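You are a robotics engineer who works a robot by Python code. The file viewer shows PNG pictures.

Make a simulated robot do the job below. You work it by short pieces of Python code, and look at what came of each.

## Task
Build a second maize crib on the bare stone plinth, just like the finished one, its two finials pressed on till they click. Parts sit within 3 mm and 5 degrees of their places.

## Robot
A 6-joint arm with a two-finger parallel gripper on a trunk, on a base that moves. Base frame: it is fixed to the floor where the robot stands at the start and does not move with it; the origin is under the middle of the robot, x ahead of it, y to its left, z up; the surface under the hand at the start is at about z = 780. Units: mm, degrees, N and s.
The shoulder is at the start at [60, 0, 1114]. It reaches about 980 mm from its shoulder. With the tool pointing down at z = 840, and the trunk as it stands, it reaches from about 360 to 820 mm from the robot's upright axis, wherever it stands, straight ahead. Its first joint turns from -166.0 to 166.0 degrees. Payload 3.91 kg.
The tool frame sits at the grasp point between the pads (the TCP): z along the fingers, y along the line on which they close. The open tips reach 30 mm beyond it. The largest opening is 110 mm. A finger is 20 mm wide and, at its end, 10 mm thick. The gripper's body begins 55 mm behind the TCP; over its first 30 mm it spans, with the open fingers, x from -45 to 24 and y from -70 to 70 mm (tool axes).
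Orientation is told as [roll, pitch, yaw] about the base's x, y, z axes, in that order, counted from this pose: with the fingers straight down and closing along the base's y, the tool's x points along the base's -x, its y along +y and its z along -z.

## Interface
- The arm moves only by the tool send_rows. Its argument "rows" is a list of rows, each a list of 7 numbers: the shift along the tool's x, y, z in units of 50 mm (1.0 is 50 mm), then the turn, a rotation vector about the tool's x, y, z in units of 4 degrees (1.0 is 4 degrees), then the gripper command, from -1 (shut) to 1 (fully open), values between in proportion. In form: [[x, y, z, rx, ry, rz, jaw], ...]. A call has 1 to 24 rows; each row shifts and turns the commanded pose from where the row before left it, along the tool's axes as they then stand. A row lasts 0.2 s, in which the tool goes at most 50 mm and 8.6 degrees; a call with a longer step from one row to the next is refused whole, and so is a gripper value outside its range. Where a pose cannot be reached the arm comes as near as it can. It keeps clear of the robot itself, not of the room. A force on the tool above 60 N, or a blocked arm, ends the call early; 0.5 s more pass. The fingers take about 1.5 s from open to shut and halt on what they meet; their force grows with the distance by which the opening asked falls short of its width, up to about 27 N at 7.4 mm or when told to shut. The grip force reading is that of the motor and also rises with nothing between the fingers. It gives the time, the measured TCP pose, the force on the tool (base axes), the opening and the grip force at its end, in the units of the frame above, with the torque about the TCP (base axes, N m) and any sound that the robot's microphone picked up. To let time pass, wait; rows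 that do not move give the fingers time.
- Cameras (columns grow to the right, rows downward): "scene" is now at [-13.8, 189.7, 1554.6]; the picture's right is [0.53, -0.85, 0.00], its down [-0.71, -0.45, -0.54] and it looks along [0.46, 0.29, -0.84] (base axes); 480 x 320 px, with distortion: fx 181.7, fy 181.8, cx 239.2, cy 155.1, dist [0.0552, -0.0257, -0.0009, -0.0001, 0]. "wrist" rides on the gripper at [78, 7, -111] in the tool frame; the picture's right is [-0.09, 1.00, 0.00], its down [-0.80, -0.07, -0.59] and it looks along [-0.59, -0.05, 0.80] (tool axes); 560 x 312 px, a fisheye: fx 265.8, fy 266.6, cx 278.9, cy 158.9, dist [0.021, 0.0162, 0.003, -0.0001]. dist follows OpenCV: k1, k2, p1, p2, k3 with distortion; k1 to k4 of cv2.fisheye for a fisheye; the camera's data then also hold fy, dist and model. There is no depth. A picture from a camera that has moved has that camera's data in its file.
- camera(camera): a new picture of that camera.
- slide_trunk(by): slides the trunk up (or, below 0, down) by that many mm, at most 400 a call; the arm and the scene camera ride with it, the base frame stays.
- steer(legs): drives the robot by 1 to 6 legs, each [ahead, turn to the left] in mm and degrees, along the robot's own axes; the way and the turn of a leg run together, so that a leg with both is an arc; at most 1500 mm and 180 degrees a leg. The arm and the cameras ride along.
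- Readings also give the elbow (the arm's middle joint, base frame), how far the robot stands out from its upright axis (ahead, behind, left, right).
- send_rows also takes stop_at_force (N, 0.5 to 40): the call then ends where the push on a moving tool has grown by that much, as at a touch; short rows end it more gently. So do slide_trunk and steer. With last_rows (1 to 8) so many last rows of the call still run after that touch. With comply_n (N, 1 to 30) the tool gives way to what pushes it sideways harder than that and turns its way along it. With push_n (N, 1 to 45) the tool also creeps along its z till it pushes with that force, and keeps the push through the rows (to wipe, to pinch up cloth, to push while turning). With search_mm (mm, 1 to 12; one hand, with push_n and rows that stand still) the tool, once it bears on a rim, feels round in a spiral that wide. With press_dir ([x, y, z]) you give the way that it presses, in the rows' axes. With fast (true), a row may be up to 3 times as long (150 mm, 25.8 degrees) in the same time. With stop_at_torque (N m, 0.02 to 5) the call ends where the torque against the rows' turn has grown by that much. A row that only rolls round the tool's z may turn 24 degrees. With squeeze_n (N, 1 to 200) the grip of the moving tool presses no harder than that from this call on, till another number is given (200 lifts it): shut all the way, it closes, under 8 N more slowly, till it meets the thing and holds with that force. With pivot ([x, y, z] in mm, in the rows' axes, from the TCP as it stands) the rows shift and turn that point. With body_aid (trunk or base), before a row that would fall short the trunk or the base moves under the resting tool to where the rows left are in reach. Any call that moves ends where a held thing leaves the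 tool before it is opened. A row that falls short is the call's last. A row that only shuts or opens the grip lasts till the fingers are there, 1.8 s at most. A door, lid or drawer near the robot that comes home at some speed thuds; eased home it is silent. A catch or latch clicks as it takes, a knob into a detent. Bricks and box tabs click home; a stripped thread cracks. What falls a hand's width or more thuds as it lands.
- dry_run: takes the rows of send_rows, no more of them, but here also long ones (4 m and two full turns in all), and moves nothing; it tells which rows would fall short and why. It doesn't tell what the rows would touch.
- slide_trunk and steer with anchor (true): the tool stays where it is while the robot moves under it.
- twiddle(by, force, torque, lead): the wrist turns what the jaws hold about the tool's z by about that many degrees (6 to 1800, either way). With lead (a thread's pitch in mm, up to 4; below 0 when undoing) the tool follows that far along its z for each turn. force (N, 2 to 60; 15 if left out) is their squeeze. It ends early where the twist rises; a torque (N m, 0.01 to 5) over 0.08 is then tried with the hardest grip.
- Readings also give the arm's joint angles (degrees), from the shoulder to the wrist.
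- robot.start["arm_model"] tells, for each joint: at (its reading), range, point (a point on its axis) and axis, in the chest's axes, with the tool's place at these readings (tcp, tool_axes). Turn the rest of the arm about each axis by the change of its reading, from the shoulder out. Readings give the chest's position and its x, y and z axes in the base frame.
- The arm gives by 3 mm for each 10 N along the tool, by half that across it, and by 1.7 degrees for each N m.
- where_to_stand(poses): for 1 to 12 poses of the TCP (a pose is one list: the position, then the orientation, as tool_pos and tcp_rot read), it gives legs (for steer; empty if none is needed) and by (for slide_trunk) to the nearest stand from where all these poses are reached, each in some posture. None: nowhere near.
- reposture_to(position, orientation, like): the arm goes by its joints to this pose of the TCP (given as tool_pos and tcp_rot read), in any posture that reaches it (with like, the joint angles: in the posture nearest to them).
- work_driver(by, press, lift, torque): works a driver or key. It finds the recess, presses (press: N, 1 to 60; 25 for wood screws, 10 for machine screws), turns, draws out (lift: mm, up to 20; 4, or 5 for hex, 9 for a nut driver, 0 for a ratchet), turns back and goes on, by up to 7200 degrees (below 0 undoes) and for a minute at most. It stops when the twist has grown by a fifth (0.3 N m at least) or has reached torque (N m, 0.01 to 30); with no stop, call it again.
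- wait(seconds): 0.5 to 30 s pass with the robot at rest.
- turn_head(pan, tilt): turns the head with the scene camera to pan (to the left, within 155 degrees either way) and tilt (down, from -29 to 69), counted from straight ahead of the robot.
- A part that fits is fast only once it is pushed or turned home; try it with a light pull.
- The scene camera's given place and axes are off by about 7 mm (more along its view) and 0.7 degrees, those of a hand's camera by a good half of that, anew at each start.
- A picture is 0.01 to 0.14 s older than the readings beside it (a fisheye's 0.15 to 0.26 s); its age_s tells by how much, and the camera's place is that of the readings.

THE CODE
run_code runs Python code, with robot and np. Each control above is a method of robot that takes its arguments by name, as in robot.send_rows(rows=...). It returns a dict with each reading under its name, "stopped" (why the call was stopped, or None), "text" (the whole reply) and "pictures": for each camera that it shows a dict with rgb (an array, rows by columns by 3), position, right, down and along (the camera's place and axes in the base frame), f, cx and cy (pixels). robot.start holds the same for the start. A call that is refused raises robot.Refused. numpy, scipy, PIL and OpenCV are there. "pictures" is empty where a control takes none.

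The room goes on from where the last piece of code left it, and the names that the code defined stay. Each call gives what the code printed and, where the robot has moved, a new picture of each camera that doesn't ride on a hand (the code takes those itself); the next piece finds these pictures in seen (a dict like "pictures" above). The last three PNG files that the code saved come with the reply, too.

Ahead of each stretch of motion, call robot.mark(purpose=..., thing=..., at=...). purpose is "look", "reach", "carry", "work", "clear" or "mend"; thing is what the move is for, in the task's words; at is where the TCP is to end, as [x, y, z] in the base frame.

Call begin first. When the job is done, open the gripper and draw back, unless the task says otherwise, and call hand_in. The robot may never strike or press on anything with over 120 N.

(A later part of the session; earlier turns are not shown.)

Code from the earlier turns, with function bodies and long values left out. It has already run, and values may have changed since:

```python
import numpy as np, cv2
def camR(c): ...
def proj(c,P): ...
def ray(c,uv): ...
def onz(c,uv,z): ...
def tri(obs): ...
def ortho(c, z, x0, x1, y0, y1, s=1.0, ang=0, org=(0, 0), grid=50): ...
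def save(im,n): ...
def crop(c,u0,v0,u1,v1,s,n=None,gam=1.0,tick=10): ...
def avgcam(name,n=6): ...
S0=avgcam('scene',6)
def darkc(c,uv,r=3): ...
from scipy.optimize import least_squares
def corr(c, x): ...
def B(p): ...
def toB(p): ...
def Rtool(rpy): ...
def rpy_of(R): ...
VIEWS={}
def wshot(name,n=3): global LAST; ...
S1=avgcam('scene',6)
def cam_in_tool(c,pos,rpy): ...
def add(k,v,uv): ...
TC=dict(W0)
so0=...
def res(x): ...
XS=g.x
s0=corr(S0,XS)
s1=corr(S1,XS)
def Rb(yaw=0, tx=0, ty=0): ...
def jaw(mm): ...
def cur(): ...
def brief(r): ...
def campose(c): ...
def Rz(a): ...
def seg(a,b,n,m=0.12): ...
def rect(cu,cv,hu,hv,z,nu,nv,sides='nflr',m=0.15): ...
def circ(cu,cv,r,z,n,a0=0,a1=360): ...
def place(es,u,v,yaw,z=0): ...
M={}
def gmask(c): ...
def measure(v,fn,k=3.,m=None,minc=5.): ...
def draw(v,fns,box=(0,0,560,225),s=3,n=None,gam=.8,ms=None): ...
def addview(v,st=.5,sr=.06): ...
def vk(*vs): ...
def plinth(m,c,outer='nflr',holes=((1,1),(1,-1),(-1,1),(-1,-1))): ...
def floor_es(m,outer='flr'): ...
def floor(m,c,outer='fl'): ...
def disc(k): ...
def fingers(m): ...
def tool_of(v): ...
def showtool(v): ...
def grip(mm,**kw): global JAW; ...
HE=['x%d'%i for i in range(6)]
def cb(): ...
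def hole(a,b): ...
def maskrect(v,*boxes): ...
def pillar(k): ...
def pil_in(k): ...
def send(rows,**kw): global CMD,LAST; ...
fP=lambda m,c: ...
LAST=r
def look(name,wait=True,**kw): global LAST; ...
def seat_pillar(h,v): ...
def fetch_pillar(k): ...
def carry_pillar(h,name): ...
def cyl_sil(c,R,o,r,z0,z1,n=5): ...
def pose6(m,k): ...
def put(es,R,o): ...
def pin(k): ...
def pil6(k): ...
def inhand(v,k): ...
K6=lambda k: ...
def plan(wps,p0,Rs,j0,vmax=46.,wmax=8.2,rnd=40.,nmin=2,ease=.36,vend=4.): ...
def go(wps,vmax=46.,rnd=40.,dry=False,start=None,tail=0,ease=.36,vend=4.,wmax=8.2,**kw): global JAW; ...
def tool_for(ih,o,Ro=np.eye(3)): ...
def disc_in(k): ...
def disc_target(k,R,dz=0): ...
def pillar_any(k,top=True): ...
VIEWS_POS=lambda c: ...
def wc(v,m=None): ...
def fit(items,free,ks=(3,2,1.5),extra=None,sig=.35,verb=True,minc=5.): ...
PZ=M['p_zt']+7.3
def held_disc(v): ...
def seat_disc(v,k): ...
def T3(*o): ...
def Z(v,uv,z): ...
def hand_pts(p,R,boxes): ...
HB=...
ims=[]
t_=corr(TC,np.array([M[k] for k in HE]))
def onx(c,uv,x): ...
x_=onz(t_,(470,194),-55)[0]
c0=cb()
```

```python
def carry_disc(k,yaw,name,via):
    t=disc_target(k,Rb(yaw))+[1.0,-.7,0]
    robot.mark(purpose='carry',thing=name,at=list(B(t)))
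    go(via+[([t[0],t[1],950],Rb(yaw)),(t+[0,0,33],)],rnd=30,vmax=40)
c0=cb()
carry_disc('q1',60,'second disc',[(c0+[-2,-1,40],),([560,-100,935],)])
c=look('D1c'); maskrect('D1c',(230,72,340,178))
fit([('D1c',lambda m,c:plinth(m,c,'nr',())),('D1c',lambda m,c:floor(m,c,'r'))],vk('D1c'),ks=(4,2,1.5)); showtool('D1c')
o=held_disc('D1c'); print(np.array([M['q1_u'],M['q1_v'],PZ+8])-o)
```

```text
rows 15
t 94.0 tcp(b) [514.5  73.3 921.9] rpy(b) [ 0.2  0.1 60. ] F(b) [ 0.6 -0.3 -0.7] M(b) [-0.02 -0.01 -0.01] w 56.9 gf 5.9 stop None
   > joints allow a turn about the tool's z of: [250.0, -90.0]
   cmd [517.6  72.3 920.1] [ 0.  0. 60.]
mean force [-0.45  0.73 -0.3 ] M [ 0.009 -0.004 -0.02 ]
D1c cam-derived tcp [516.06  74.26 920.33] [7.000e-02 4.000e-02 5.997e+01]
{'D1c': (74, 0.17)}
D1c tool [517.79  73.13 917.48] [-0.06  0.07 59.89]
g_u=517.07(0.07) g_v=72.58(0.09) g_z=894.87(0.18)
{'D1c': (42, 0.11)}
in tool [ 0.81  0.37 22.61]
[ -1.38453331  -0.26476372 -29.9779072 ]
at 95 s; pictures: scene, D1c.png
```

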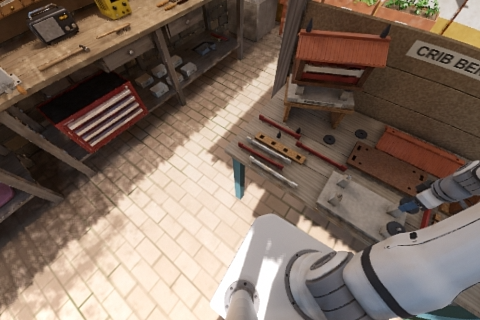

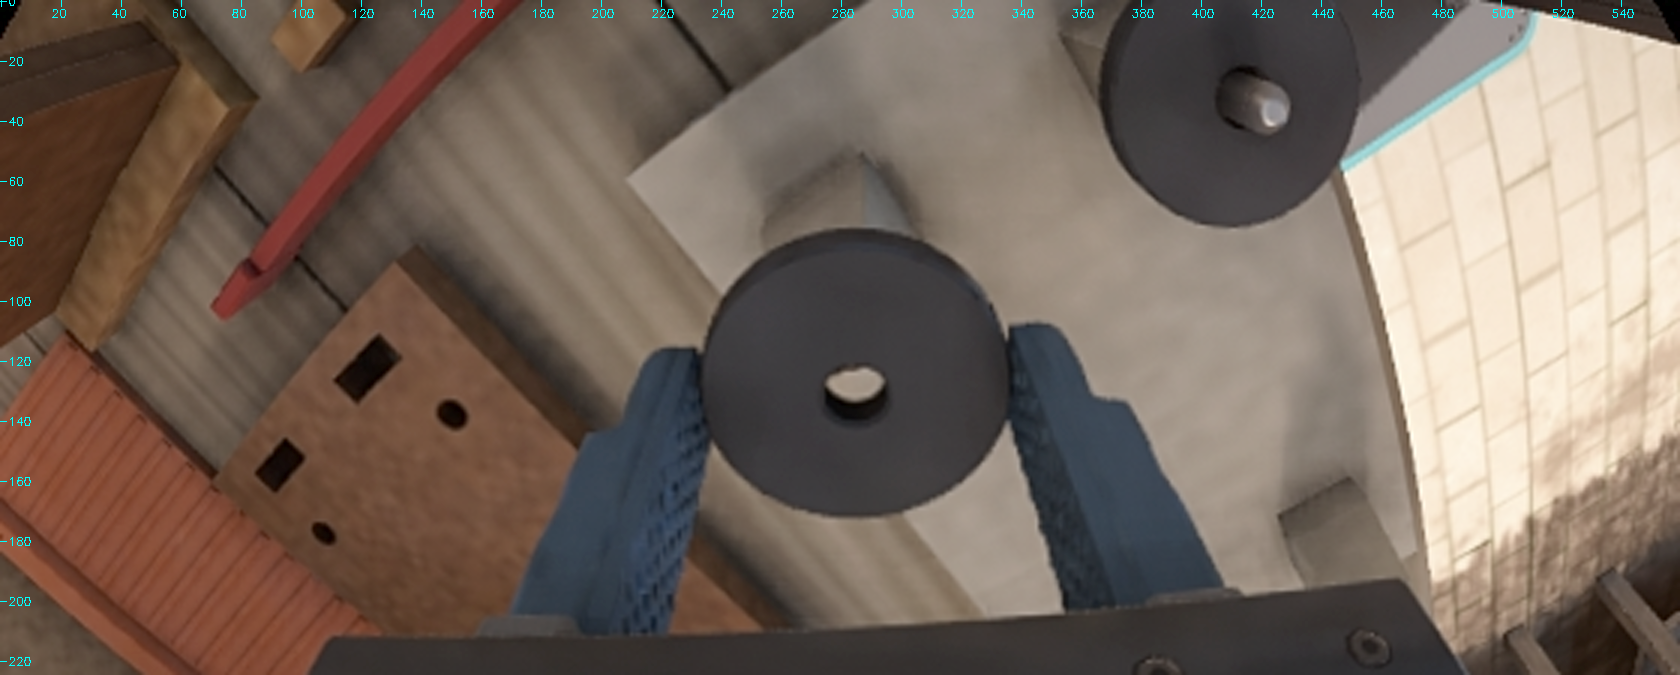

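```python
for k in vk('D1c'): M[k]=0
fit([('D1c',lambda m,c:plinth(m,c,'fr',())),('D1c',lambda m,c:floor(m,c,'r')),('D1c',pillar_any('q1',False))],vk('D1c'),ks=(3,2,1.5)); showtool('D1c')
M.update(s2_u=419.8,s2_v=72,s2_z=PZ+8)
fit([('D1c',disc('s2'))],['s2_u','s2_v','s2_z'])
r=seat_disc('D1c','q1')
c=look('D1d')
```

```text
{'D1c': (69, 0.11)}
D1c tool [515.2   72.85 920.28] [5.000e-02 1.000e-01 5.996e+01]
s2_u=419.08(0.12) s2_v=72.12(0.21) s2_z=866.93(0.38)
{'D1c': (28, 0.14)}
g_u=514.43(0.07) g_v=72.32(0.09) g_z=897.66(0.18)
{'D1c': (42, 0.11)}
in tool [ 0.81  0.38 22.62]
error [ 1.250e+00 -1.000e-02 -3.277e+01]
rows 8
t 96.9 tcp(b) [515.9  72.5 887.9] rpy(b) [ 0.1  0.1 60. ] F(b) [-0.8 -0.1  0.4] M(b) [-0.01  0.04  0.01] w 56.8 gf 5.9 stop stopped in row 8: the force on the tool changed by as much as was asked; the commanded pose now lies on the row's line, as far along as the tool got
   > joints allow a turn about the tool's z of: [250.0, -90.0]
   > stopped in row 8: the force on the tool changed by as much as was asked; the commanded pose now lies on the row's line, as far along as the tool got
   cmd [518.6  72.3 887.9] [ 0.  0. 60.]
mean force [-0.12  0.48  0.  ] M [-0.041  0.006 -0.02 ]
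D1d cam-derived tcp [517.53  75.64 888.35] [-5.000e-02 -4.000e-02  6.001e+01]
at 97 s; pictures: scene, D1d.png
```

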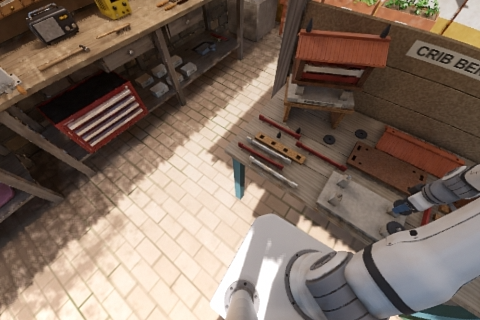

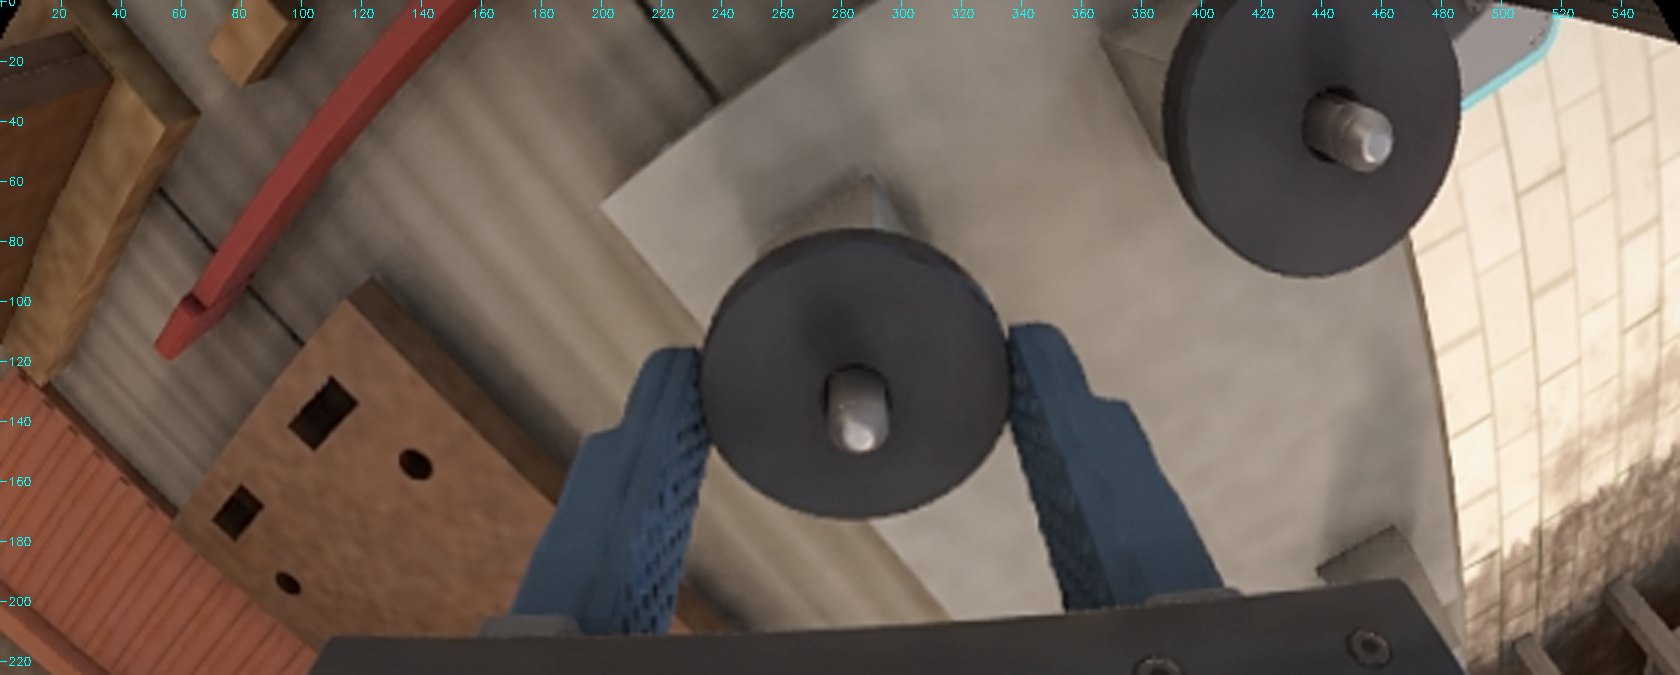

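```python
S2=avgcam('scene',4)
crop(S2,270,5,400,145,8,'c1.png',0.7)
crop(VIEWS['W1'],290,140,560,312,5,'c2.png',.7)
```

```text
at 97 s; pictures: c1.png, c2.png
```

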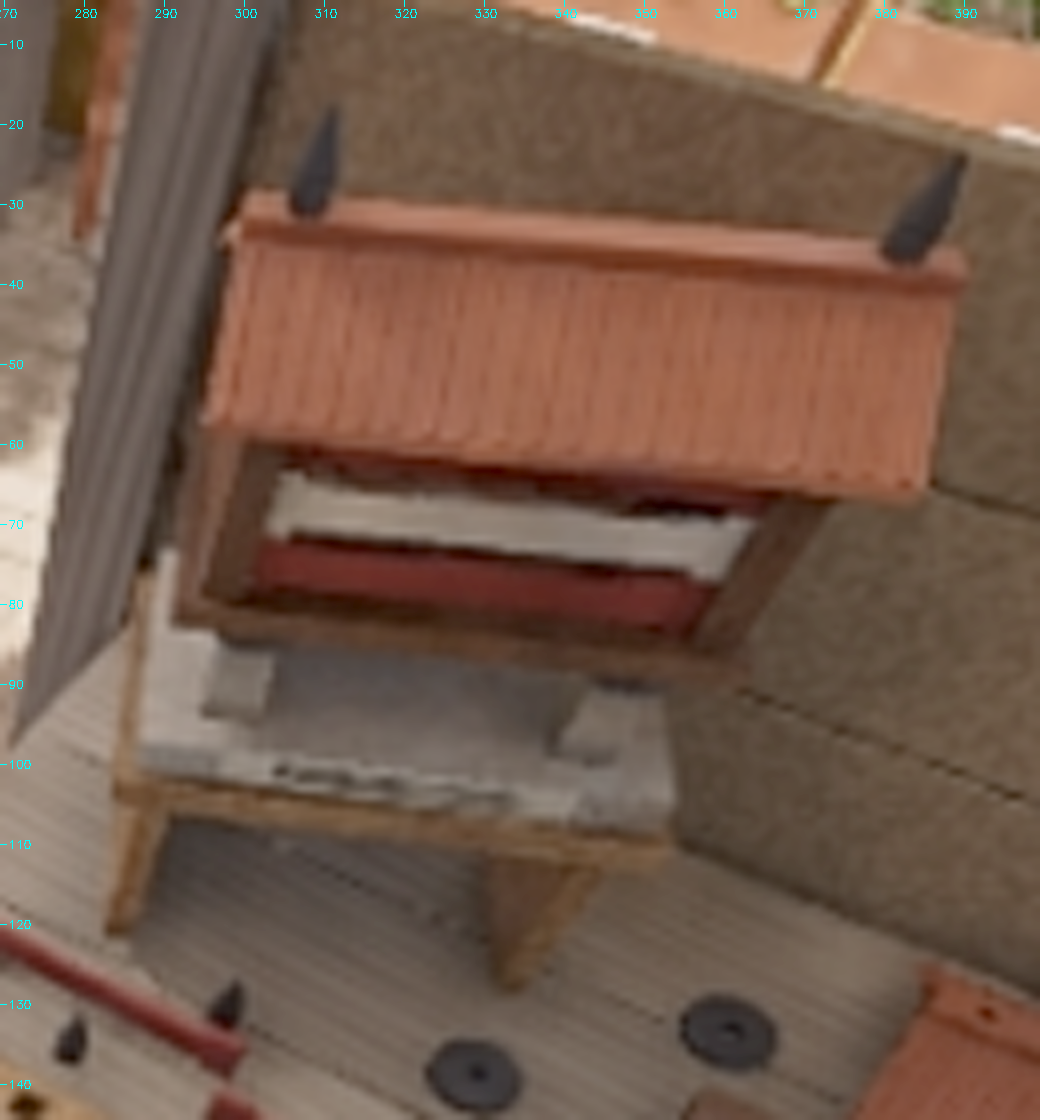

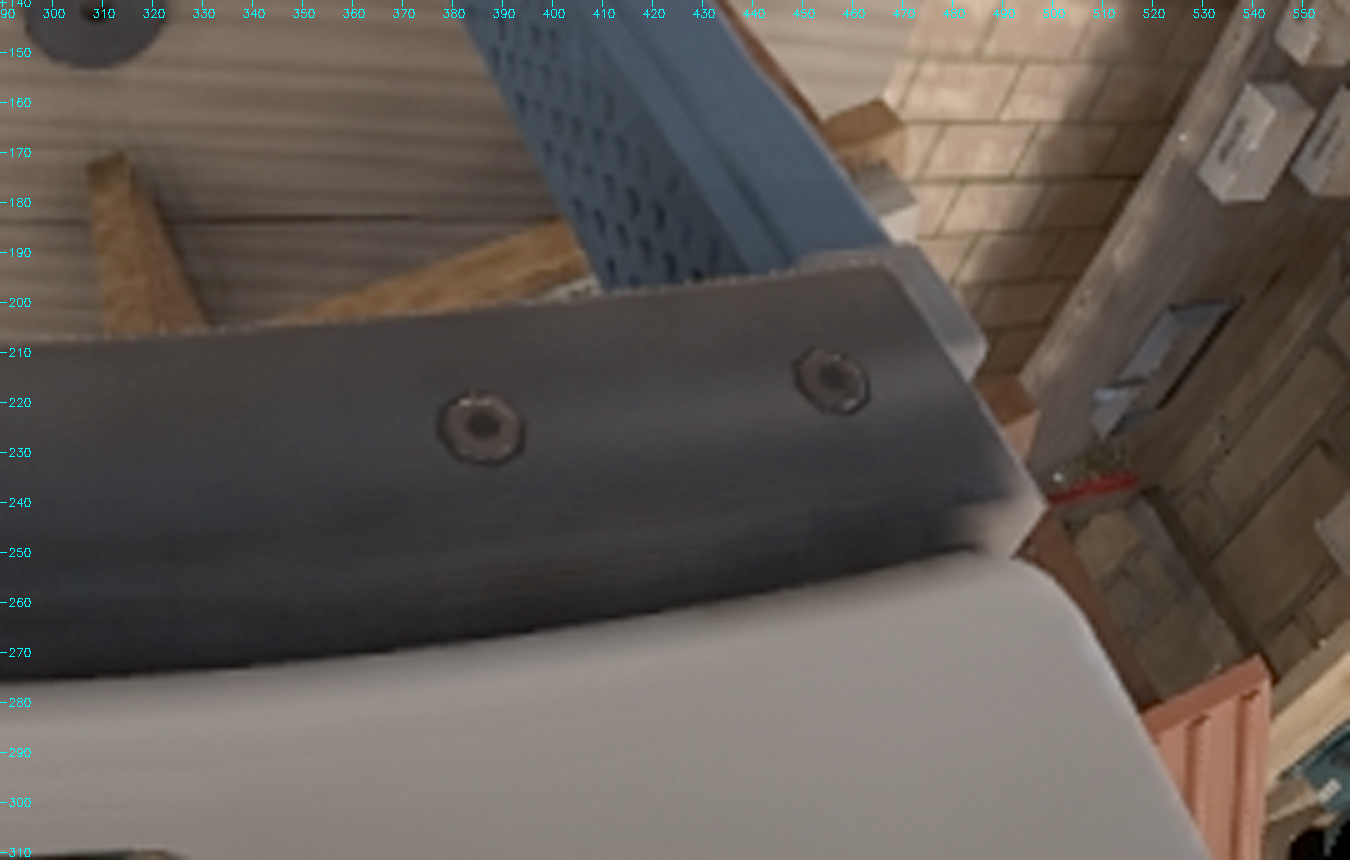

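```python
kp={'d3':[M['d3_u'],M['d3_v'],M['d_z']],'d4':[M['d4_u'],M['d4_v'],M['d_z']],'d1':[M['d1_u'],M['d1_v'],M['d_z']],'d2':[M['d2_u'],M['d2_v'],M['d_z']]}
for n,(a,b) in {'fh_nr':(-1,-1),'fh_nl':(-1,1),'fh_fl':(1,1),'fh_fr':(1,-1)}.items(): kp[n]=np.array([M['fl_u'],M['fl_v'],M['fl_z']])+Rz(M['fl_a'])@[a*M['hs_u'],b*M['hs_v'],0]
so=[(S0,kp[k],uv) for k,uv in so0.items() if k in kp]
for (a,b),q0,q1 in (((1,1),(236.5,154),(340.7,182.8)),((-1,1),(233,171.7),(332,200.2)),((-1,-1),(276.7,177.7),(384,231.8)),((1,-1),(277.7,159.3),(390.7,211))):
    P=hole(a,b)+[0,0,M['pl_z']]; so+=[(S0,P,darkc(S0,q0,3)),(S1,P,darkc(S1,q1,4))]
so+=[(S1,kp['d3'],(361,133.2)),(S1,kp['d4'],(329,138.6)),(S1,kp['fh_nr'],(408.5,187.8)),(S1,kp['fh_nl'],(359.5,162.8)),(S1,kp['fh_fr'],(413.3,171.3)),(S1,kp['fh_fl'],(366.4,149))]
cp={'eaveL':[(0,(138.3,58.7)),(1,(294.7,58.5)),(2,(543.5,276))],'eaveR':[(0,(218.5,47)),(1,(384.7,67))],'floorL':[(0,(153.3,79)),(1,(292,80)),(2,(496.5,222))],'floorR':[(0,(217.7,69)),(1,(363.3,87.3))],
'plinthL':[(0,(162,97.3)),(1,(287,97.8)),(2,(472.5,181))],'plinthR':[(0,(222,86.5)),(1,(354.3,104.5))],'stoolL':[(0,(160.5,101.5)),(1,(283.7,102.3)),(2,(470.5,165.5))],'stoolR':[(0,(223.7,89.7)),(1,(354,110))],
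'footR':[(0,(221.7,110.5)),(1,(334.7,128.3)),(2,(314.7,170))],'finL':[(0,(133.5,17.5)),(1,(311.2,17.5))],'finR':[(0,(204,8)),(1,(389.5,23.5))]}
def res(x):
    cs=[corr(S0,x[:6]),corr(S1,x[:6]),wc('W1')]; r=[x[:3]/[4,4,9],x[3:6]/.5]
    for S,P,uv in so: r.append((proj(cs[0] if S is S0 else cs[1],B(P))-uv)/.3)
    for o,P in zip(cp.values(),x[6:].reshape(-1,3)):
        for i,uv in o: r.append((proj(cs[i],B(P))-uv)/.5)
    return np.concatenate(r)
x0=np.r_[XS,np.concatenate([toB(tri([([s0,s1,wc('W1')][i],uv) for i,uv in o])[0]) for o in cp.values()])]
g=least_squares(res,x0); XS=g.x[:6]; print(XS.round(2),g.cost)
CP=dict(zip(cp,g.x[6:].reshape(-1,3)))
for k,P in CP.items(): print(k,P.round(0))
```

```text
[ 4.66  1.6  -6.4  -1.19 -0.47  0.61] 54.79925882991627
eaveL [ 686.  679. 1142.]
eaveR [ 806.  388. 1145.]
floorL [ 703.  674. 1035.]
floorR [ 824.  408. 1037.]
plinthL [689. 667. 953.]
plinthR [827. 398. 943.]
stoolL [678. 675. 927.]
stoolR [812. 387. 931.]
footR [775. 416. 818.]
finL [ 776.  691. 1239.]
finR [ 891.  454. 1238.]
at 97 s; pictures: none, as the robot has not moved
```

```python
robot.mark(purpose='clear',thing='second disc',at=list(B([517,72,935])))
grip(72)
t=np.array([M['d4_u']+1.3,M['d4_v']-.6,811.5])
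robot.mark(purpose='reach',thing='third disc',at=list(B(t)))
c0=cb()
go([([c0[0],c0[1],940],),([660,365,915],Rb(28)),([t[0],t[1],868],Rb(25)),(t,None,70)],rnd=30,vend=3)
c=look('D4a')
fit([('D4a',disc('d4')),('D4a',lambda m,c:floor(m,c,'f'))],vk('D4a'),ks=(4,2,1.5)); showtool('D4a')
```

```text
t 97.9 tcp(b) [516.1  72.6 887.7] rpy(b) [ 0.1  0.1 60. ] F(b) [0.  0.  0.4] M(b) [ 0.01 -0.01  0.01] w 71.8 gf 0.1 stop None
   > mean force: [-0.05, -0.2, 0.12]
   > joints allow a turn about the tool's z of: [250.0, -90.0]
   cmd [518.6  72.3 887.9] [ 0.  0. 60.]
rows 19
t 102.2 tcp(b) [727.4 406.1 812.1] rpy(b) [-0.   0.1 24.8] F(b) [-0.3 -0.5 -0.6] M(b) [-0.02  0.01  0.02] w 70.3 gf 0.1 stop None
   > joints allow a turn about the tool's z of: [180.0, -160.0]
   cmd [728.1 405.2 811.5] [ 0.  0. 25.]
mean force [0.16 0.91 0.7 ] M [ 0.013  0.005 -0.01 ]
D4a cam-derived tcp [726.86 406.35 813.15] [-2.000e-02  1.900e-01  2.476e+01]
{'D4a': (60, 0.22)}
D4a tool [726.49 405.35 813.11] [ 0.03  0.19 24.63]
at 103 s; pictures: scene, D4a.png
```

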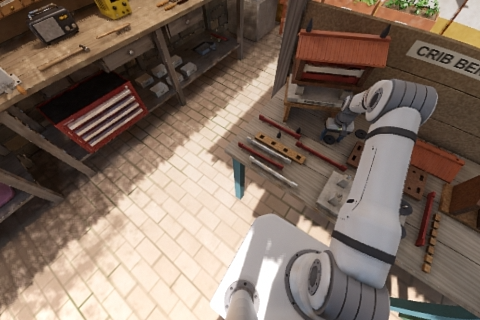

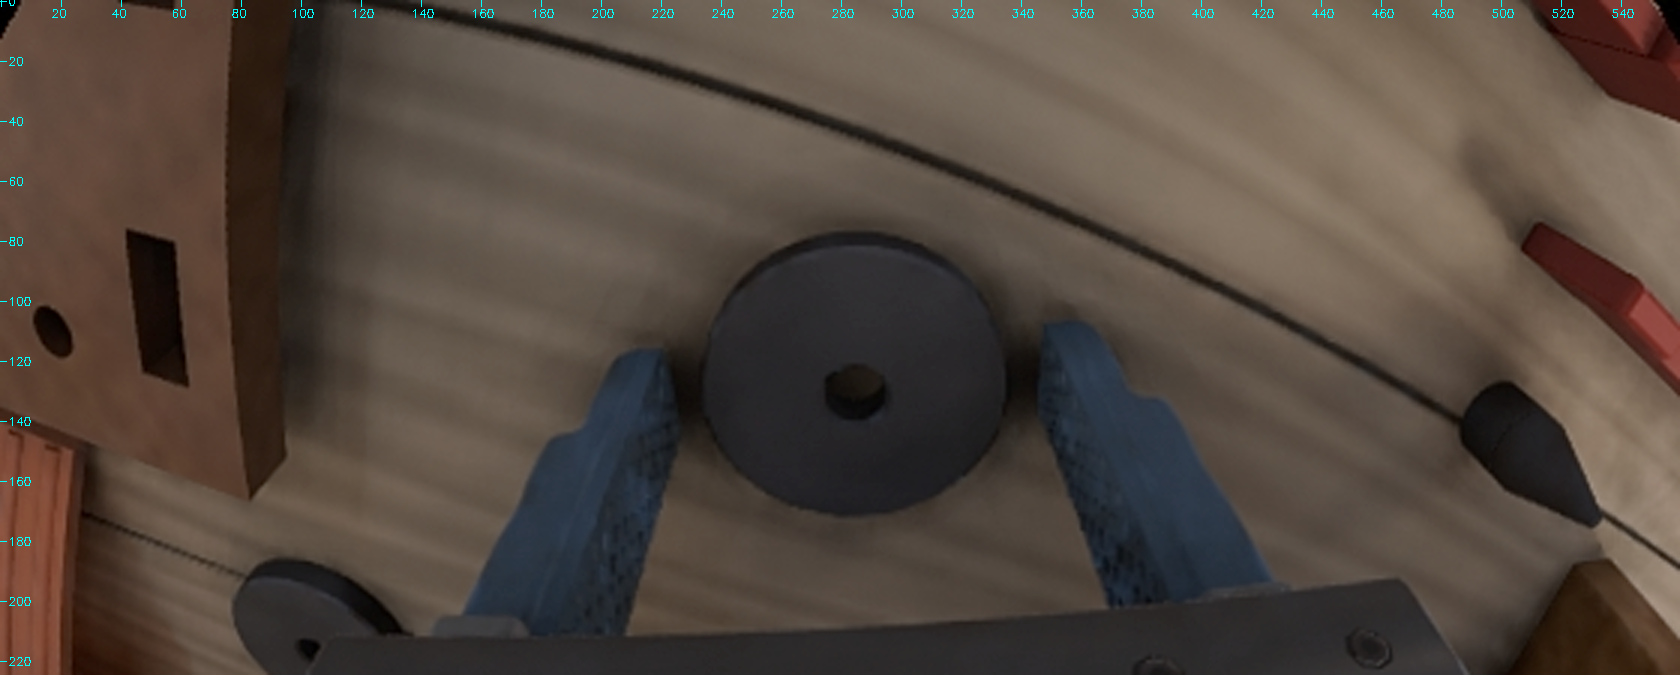

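```python
M['fl_t']=18
def floor_bot(sides):
    return lambda m,c:place(rect(0,0,m['fl_hu'],m['fl_hv'],-m['fl_t'],14,22,sides),m['fl_u'],m['fl_v'],m['fl_a'],m['fl_z'])
w=wc('D4a'); P=onz(w,(82.5,166),M['fl_z']); print(toB(P))
for t_ in (12,14,16,18,20): print(t_,proj(w,P-[0,0,t_]))
fit([('D4a',floor_bot('l')),('D2e',floor_bot('n')),('D1c',floor_bot('n'))],['fl_t'],ks=(4,2))
crop(VIEWS['D4a'],0,0,150,200,6,'c1.png',.5)
go([(cb()+[0,0,-1.3],)],vmax=3)
grip(53,squeeze_n=7)
c=look('D4b',wait=False,show=False)
o=held_disc('D4b'); ihd=inhand('D4b','g')[0]
```

```text
[778.35707959 292.82034426 809.06853714]
12 [ 92.12099866 154.6941877 ]
14 [ 93.66147416 152.92203038]
16 [ 95.18430311 151.17897323]
18 [ 96.68960635 149.46451126]
20 [ 98.17751033 147.7781444 ]
fl_t=15.91(0.35)
{'D4a': (1, 0.37), 'D2e': (10, 0.1)}
rows 1
t 103.1 tcp(b) [728.2 406.4 810.6] rpy(b) [-0.   0.1 24.8] F(b) [ 0.3  0.1 -0.3] M(b) [-0.02 -0.03 -0.02] w 70.3 gf 0.1 stop None
   > joints allow a turn about the tool's z of: [180.0, -160.0]
   cmd [728.1 405.2 810.2] [ 0.  0. 25.]
t 104.5 tcp(b) [727.3 406.2 811.1] rpy(b) [ 0.1 -0.1 24.6] F(b) [-0.1  0.1 -0.2] M(b) [ 0.   -0.02  0.02] w 57.5 gf 6.9 stop None
   > mean force: [0.05, 0.14, -0.19]
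   > joints allow a turn about the tool's z of: [180.0, -160.0]
   cmd [728.1 405.2 810.2] [ 0.  0. 25.]
D4b cam-derived tcp [726.67 406.44 810.83] [ 0.08 -0.11 24.71]
g_u=727.55(0.11) g_v=407.36(0.08) g_z=787.04(0.21)
{'D4b': (41, 0.15)}
in tool [-1.14  0.43 23.79]
at 105 s; pictures: scene, c1.png
```

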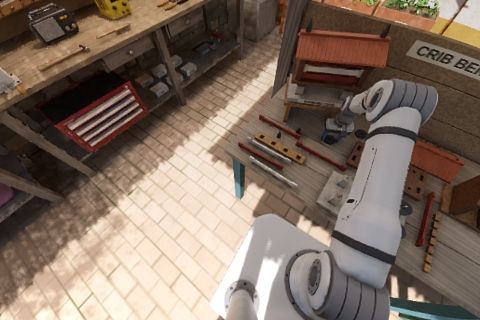

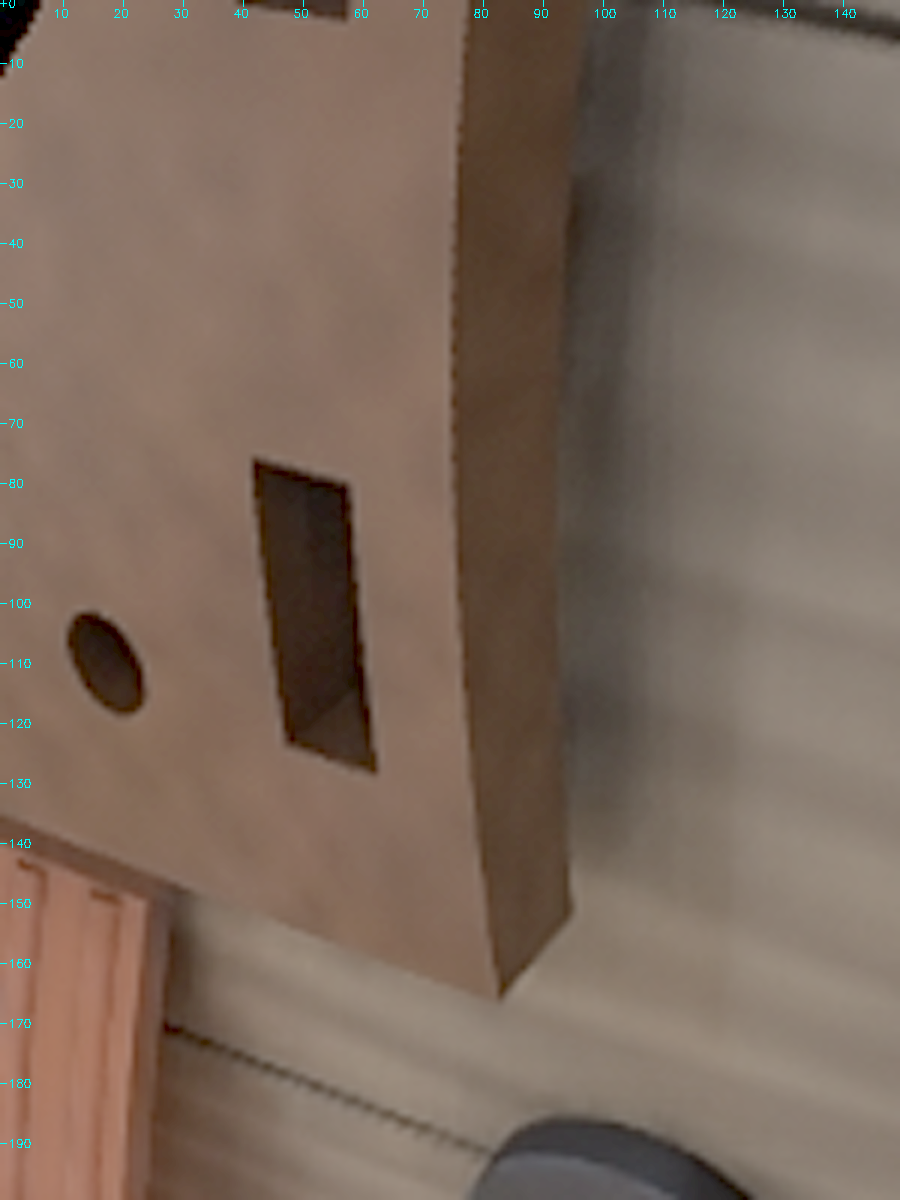

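```python
c0=cb()
carry_disc('q4',0,'third disc',[(c0+[-4,-2,50],),([560,365,935],Rb(12))])
c=look('D4c'); maskrect('D4c',(230,72,340,178))
fit([('D4c',lambda m,c:plinth(m,c,'nl',())),('D4c',pillar_any('q4',False))],vk('D4c'),ks=(3,2,1.5)); showtool('D4c')
o=held_disc('D4c'); print(np.array([M['q4_u'],M['q4_v'],PZ+8])-o)
```

```text
rows 18
t 108.4 tcp(b) [416.6 270.5 923.8] rpy(b) [0.2 0.  0.1] F(b) [-0.3 -1.2 -0.1] M(b) [0. 0. 0.] w 57.5 gf 6.3 stop None
   > joints allow a turn about the tool's z of: [170.0, -170.0]
   cmd [419.2 269.9 921.7] [ 0.  0. -0.]
mean force [-0.76 -0.01 -1.3 ] M [0.   0.   0.01]
D4c cam-derived tcp [416.75 271.53 923.15] [ 0.04 -0.18 -0.02]
{'D4c': (30, 0.13)}
D4c tool [416.44 270.73 923.02] [ 0.   -0.17  0.01]
g_u=417.65(0.11) g_v=271.07(0.07) g_z=899.22(0.19)
{'D4c': (42, 0.12)}
in tool [-1.14  0.34 23.8 ]
[  1.67062048  -0.03795907 -34.32720514]
at 109 s; pictures: scene, D4c.png
```

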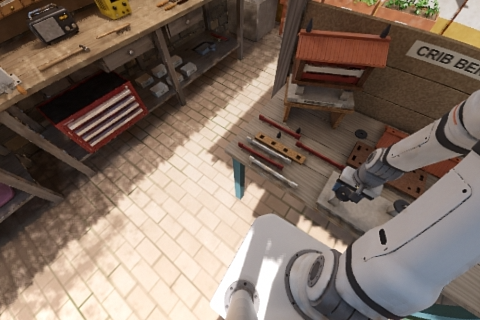

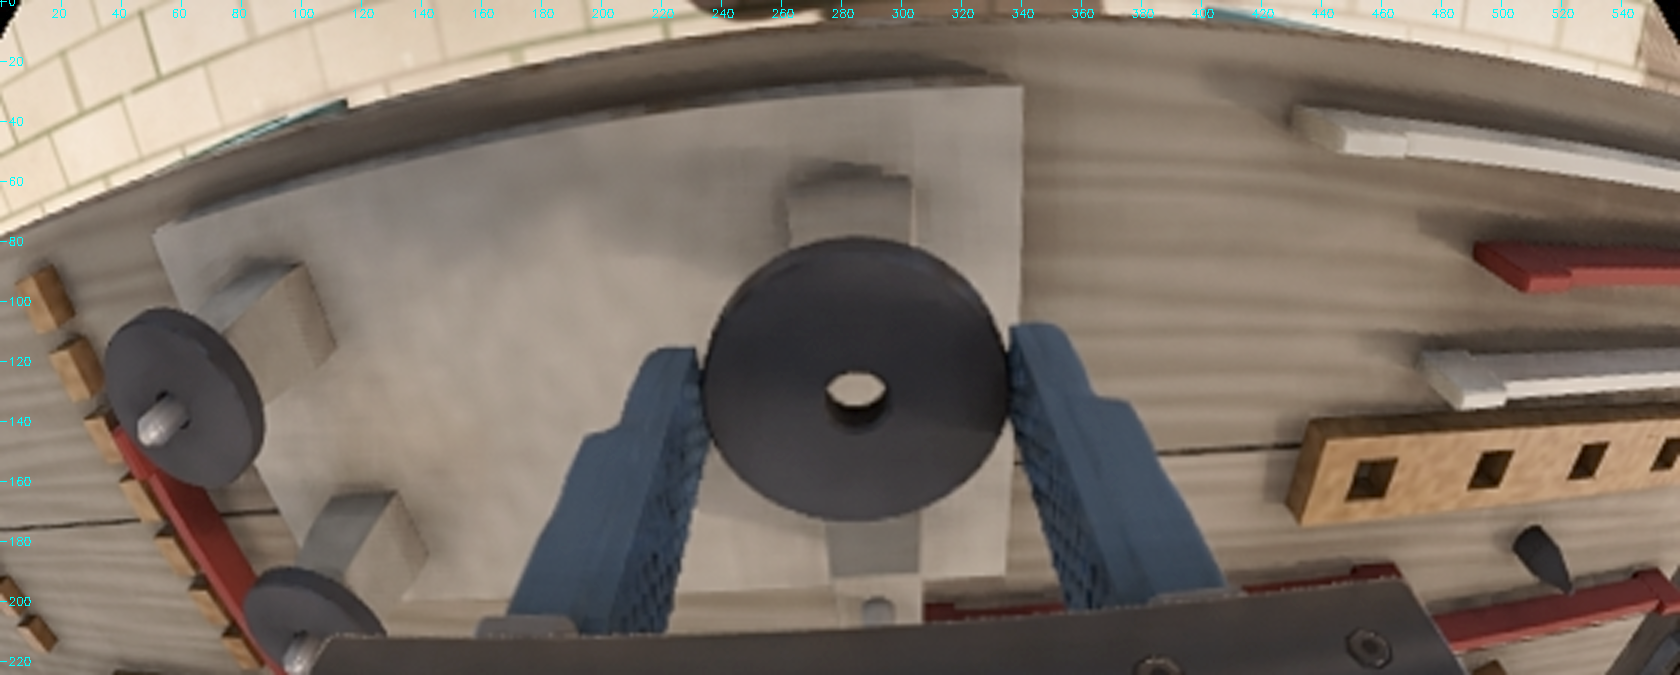

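```python
r=seat_disc('D4c','q4')
c=look('D4d',wait=False)
t=np.array([M['d3_u']+1.3,M['d3_v']-.6,810.8])
c0=cb()
go([([c0[0],c0[1],940],),([700,275,925],Rb(0)),([t[0],t[1],865],Rb(0)),(t,None,70)],rnd=30,dry=True)
```

```text
g_u=417.65(0.11) g_v=271.07(0.07) g_z=899.22(0.19)
{'D4c': (42, 0.12)}
in tool [-1.14  0.34 23.8 ]
error [  1.67  -0.04 -34.33]
rows 8
t 111.2 tcp(b) [419.8 271.  890.6] rpy(b) [ 0.2 -0.1  0.1] F(b) [-0.1  0.2  0.1] M(b) [-0.01  0.02  0.02] w 57.5 gf 6.9 stop stopped in row 8: the force on the tool changed by as much as was asked; the commanded pose now lies on the row's line, as far along as the tool got
   > joints allow a turn about the tool's z of: [170.0, -170.0]
   > stopped in row 8: the force on the tool changed by as much as was asked; the commanded pose now lies on the row's line, as far along as the tool got
   cmd [420.5 269.9 890.6] [ 0.  0. -0.]
D4d cam-derived tcp [417.92 271.42 889.91] [ 0.13 -0.02 -0.01]
every row is in reach
at 111 s; pictures: scene, D4d.png
```

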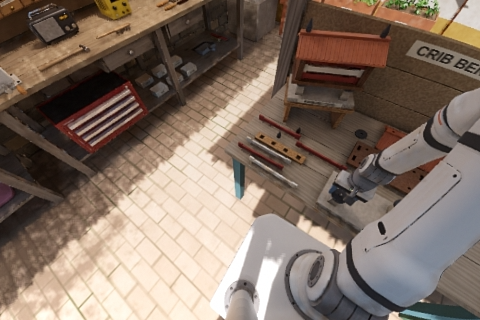

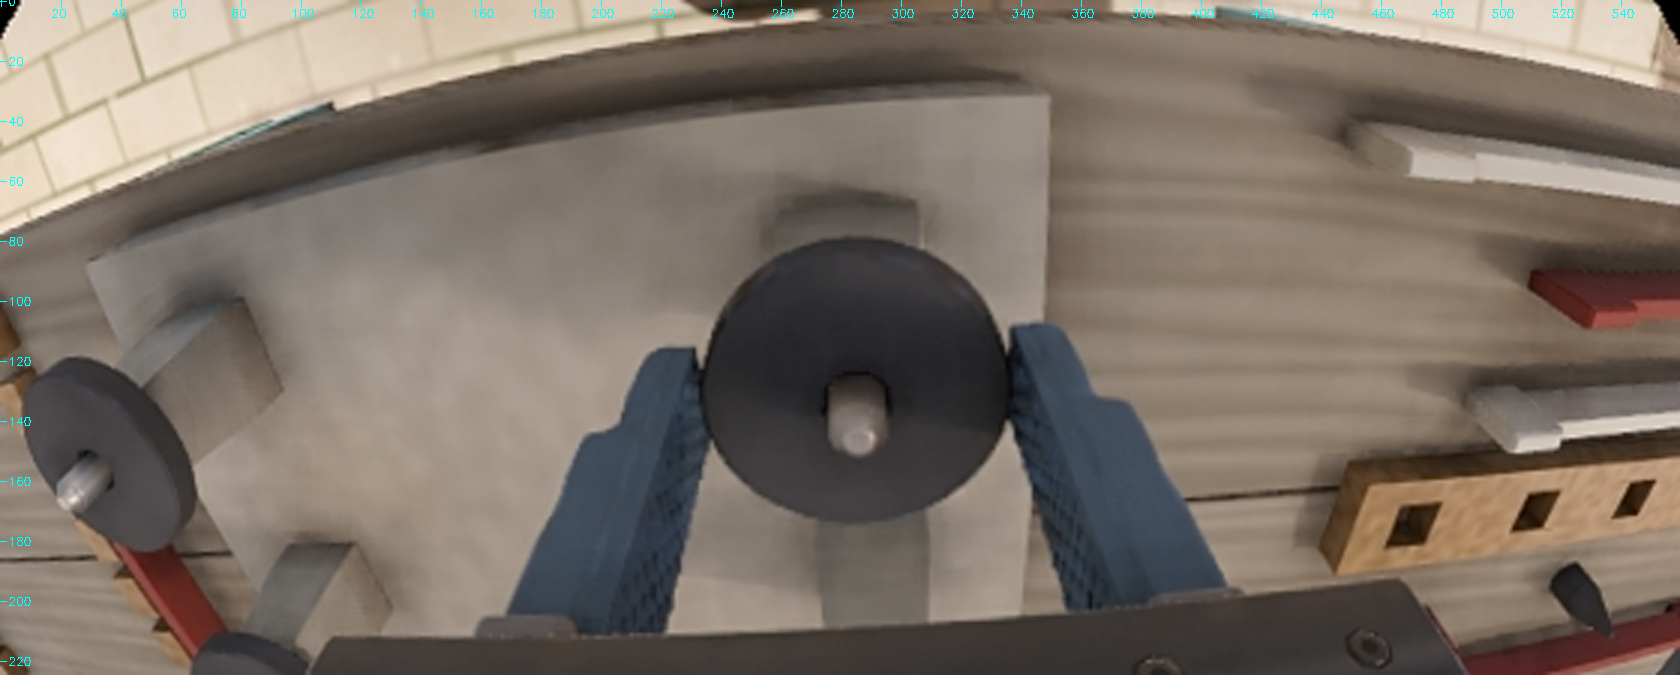

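```python
robot.mark(purpose='clear',thing='third disc',at=list(B([420,270,935])))
grip(72)
robot.mark(purpose='reach',thing='fourth disc',at=list(B(t)))
go([([c0[0],c0[1],940],),([700,275,925],Rb(0)),([t[0],t[1],865],Rb(0)),(t+[0,0,1],None,70)],rnd=30,vend=3)
c=look('D3a')
fit([('D3a',disc('d3'))],vk('D3a'),ks=(4,2,1.5)); showtool('D3a'); print(LAST['text'])
```

```text
t 111.8 tcp(b) [419.9 271.  890.4] rpy(b) [ 0.2 -0.1  0.1] F(b) [0.2 1.  0.2] M(b) [ 0.01  0.02 -0.02] w 72.7 gf 0.1 stop None
   > mean force: [-0.14, -0.21, 0.03]
   > joints allow a turn about the tool's z of: [170.0, -170.0]
   cmd [420.5 269.9 890.6] [ 0.  0. -0.]
rows 20
t 116.9 tcp(b) [855.2 288.8 810.9] rpy(b) [ 0.2 -0.2  0.1] F(b) [ 0.4  0.1 -0.5] M(b) [0.   0.01 0.02] w 71.9 gf 0.1 stop None
   > joints allow a turn about the tool's z of: [170.0, -170.0]
   cmd [856.5 289.7 811.8] [0. 0. 0.]
mean force [ 0.44 -0.51  0.2 ] M [-0.016 -0.037  0.04 ]
D3a cam-derived tcp [854.66 289.48 811.57] [ 0.21 -0.14  0.1 ]
{'D3a': (33, 0.17)}
D3a tool [853.54 288.75 811.62] [ 0.2  -0.12  0.09]
time_s: 117.4
tool_pos: [676.6, 597.6, 810.8]
tcp_rot: [0.2, -0.2, 22.9]
force: [0.6, -0.3, 0.2]
mean force: [-0.26, 0.24, 0.34]
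moment: [0.0, -0.04, 0.04]
gripper_width: 72.1
grip_force: 0.1
joint angles: [2.3, 86.1, 0.0, 23.3, 0.3, 70.5, 2.7]
elbow: [351.1, 442.9, 1105.9]
trunk travel left (down, up): [-539.0, 71.0]
robot x, y, heading: [-68.1, 240.8, 28.0]
stands out: [870.0, 260.0, 276.0, 263.0]
chest position: [-64.5, 239.2, 1114.6]
chest axes: [[0.8839, 0.4676, -0.0003], [-0.4676, 0.8839, 0.0], [0.0003, 0.0002, 1.0]]
head pan, tilt: [32.3, 57.3]
at 117 s; pictures: scene, D3a.png
```

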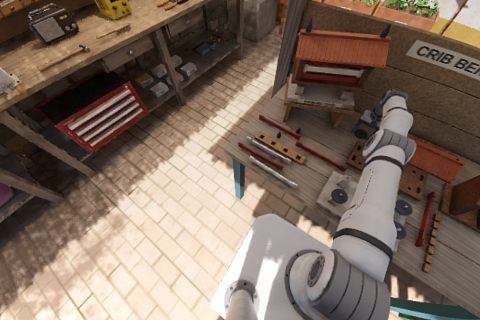

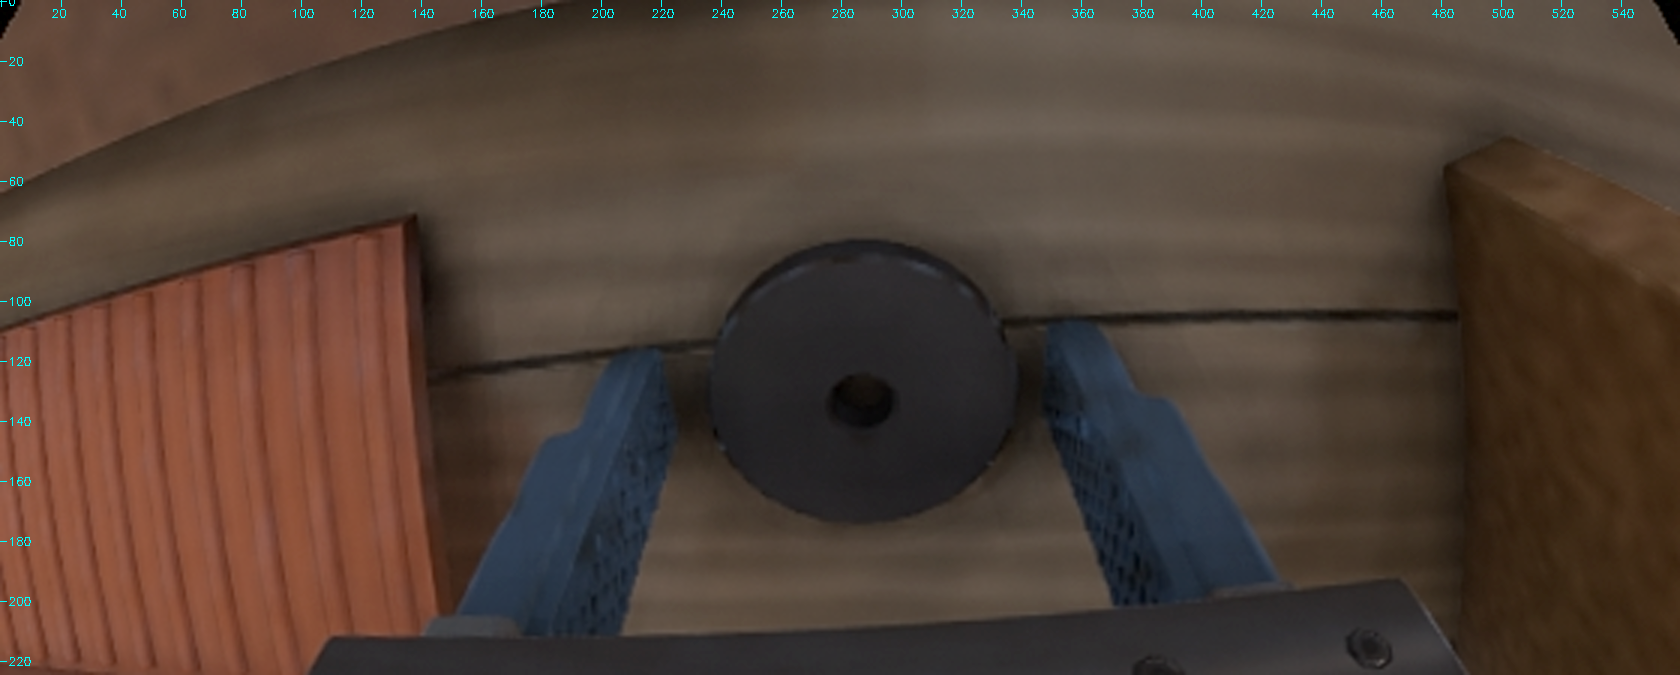

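```python
grip(53,squeeze_n=7)
c=look('D3b',wait=False,show=False)
o=held_disc('D3b'); ihd=inhand('D3b','g')[0]
if 55<LAST['gripper_width']<59:
    c0=cb()
    carry_disc('q3',-50,'fourth disc',[(c0+[-4,-1,55],),([720,272,915],)])
    c=look('D3c'); maskrect('D3c',(230,72,340,178))
    fit([('D3c',lambda m,c:plinth(m,c,'fl',())),('D3c',pillar_any('q3',False)),('D3c',lambda m,c:floor(m,c,'l'))],vk('D3c'),ks=(3,2,1.5)); showtool('D3c')
    o=held_disc('D3c'); print(np.array([M['q3_u'],M['q3_v'],PZ+8])-o)
```

```text
t 119.3 tcp(b) [855.1 289.  810.4] rpy(b) [ 0.2 -0.1  0.1] F(b) [0.1 0.4 0.1] M(b) [0.02 0.01 0.02] w 57.5 gf 7.4 stop None
   > mean force: [0.02, 0.06, 0.06]
   > joints allow a turn about the tool's z of: [170.0, -170.0]
   cmd [856.5 289.7 811.8] [0. 0. 0.]
D3b cam-derived tcp [854.47 289.79 811.17] [ 0.19 -0.08  0.1 ]
g_u=856.51(0.13) g_v=290.19(0.08) g_z=788.29(0.24)
{'D3b': (37, 0.12)}
in tool [-2.02  0.33 22.89]
rows 18
t 123.2 tcp(b) [512.3 272.6 920.8] rpy(b) [  0.1   0.3 -50. ] F(b) [-0.1  1.1 -1. ] M(b) [ 0.04  0.01 -0.02] w 57.5 gf 7.1 stop None
   > joints allow a turn about the tool's z of: [120.0, -220.0]
   cmd [514.4 272.  920.8] [  0.   0. -50.]
mean force [ 0.06 -0.89 -0.9 ] M [0.013 0.005 0.   ]
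D3c cam-derived tcp [511.04 274.41 919.91] [  0.08   0.35 -49.88]
{'D3c': (36, 0.15)}
D3c tool [512.25 272.77 920.37] [  0.08   0.27 -49.93]
g_u=513.88(0.09) g_v=271.42(0.10) g_z=896.95(0.19)
{'D3c': (40, 0.11)}
in tool [-2.19  0.34 23.41]
[  1.05026819  -0.08419916 -32.0549574 ]
at 124 s; pictures: scene, D3c.png
```

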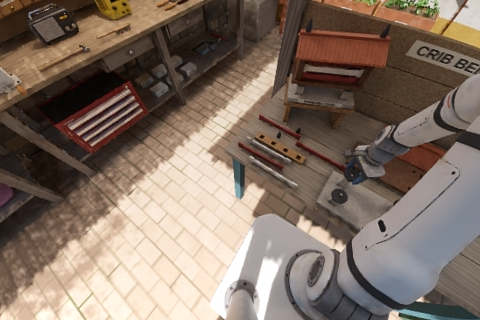

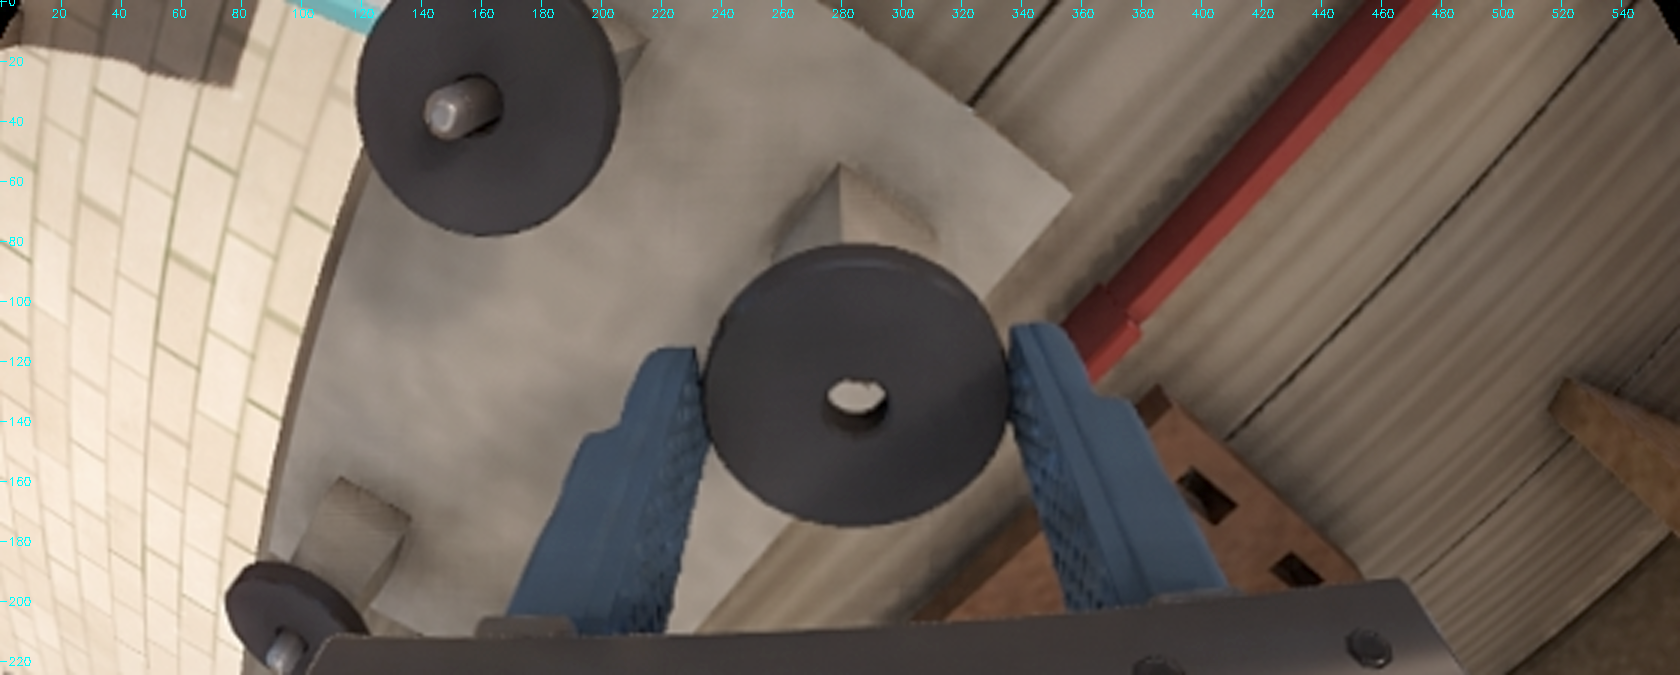

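```python
r=seat_disc('D3c','q3')
c=look('D3d',wait=False)
crop(VIEWS['D2b'],235,100,340,215,9,'c1.png',.7)
for uv in [(283.5,110.7),(270,112),(265,117),(263.5,138.5),(254.5,140.5),(246.5,201),(297,109.7),(302,115),(305,135.5),(314,136),(325.5,201),(274,113),(292,111)]: print(uv,onx(t_,uv,9.7).round(1))
```

```text
g_u=513.88(0.09) g_v=271.42(0.10) g_z=896.95(0.19)
{'D3c': (40, 0.11)}
in tool [-2.19  0.34 23.41]
error [  1.05  -0.08 -32.05]
rows 8
t 126.1 tcp(b) [514.6 272.3 888.5] rpy(b) [  0.1   0.3 -49.9] F(b) [-1.1 -0.7  0.8] M(b) [ 0.03  0.04 -0.02] w 57.5 gf 8.0 stop stopped in row 8: the force on the tool changed by as much as was asked; the commanded pose now lies on the row's line, as far along as the tool got
   > joints allow a turn about the tool's z of: [120.0, -220.0]
   > stopped in row 8: the force on the tool changed by as much as was asked; the commanded pose now lies on the row's line, as far along as the tool got
   cmd [515.2 271.9 888.5] [  0.   0. -50.]
D3d cam-derived tcp [512.96 273.76 890.4 ] [  0.1    0.28 -49.9 ]
Traceback (most recent call last):
  File "code55", line 5, in <module>
    for uv in [(283.5,110.7),(270,112),(265,117),(263.5,138.5),(254.5,140.5),(246.5,201),(297,109.7),(302,115),(305,135.5),(314,136),(325.5,201),(274,113),(292,111)]: print(uv,onx(t_,uv,9.7).round(1))
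                                                                                                                                                                                ~~~^^^^^^^^^^^
  File "code43", line 5, in onx
    d=ray(c,uv); return c['position']+d*(x-c['position'][0])/d[0]
  File "code2", line 22, in ray
    x=(uv[:,0]-c['cx'])/c['f']; y=(uv[:,1]-c['cy'])/c['fy']; d=c['dist']
               ~^^^^^^
TypeError: 'int' object is not subscriptable
at 126 s; pictures: scene, D3d.png, c1.png
```

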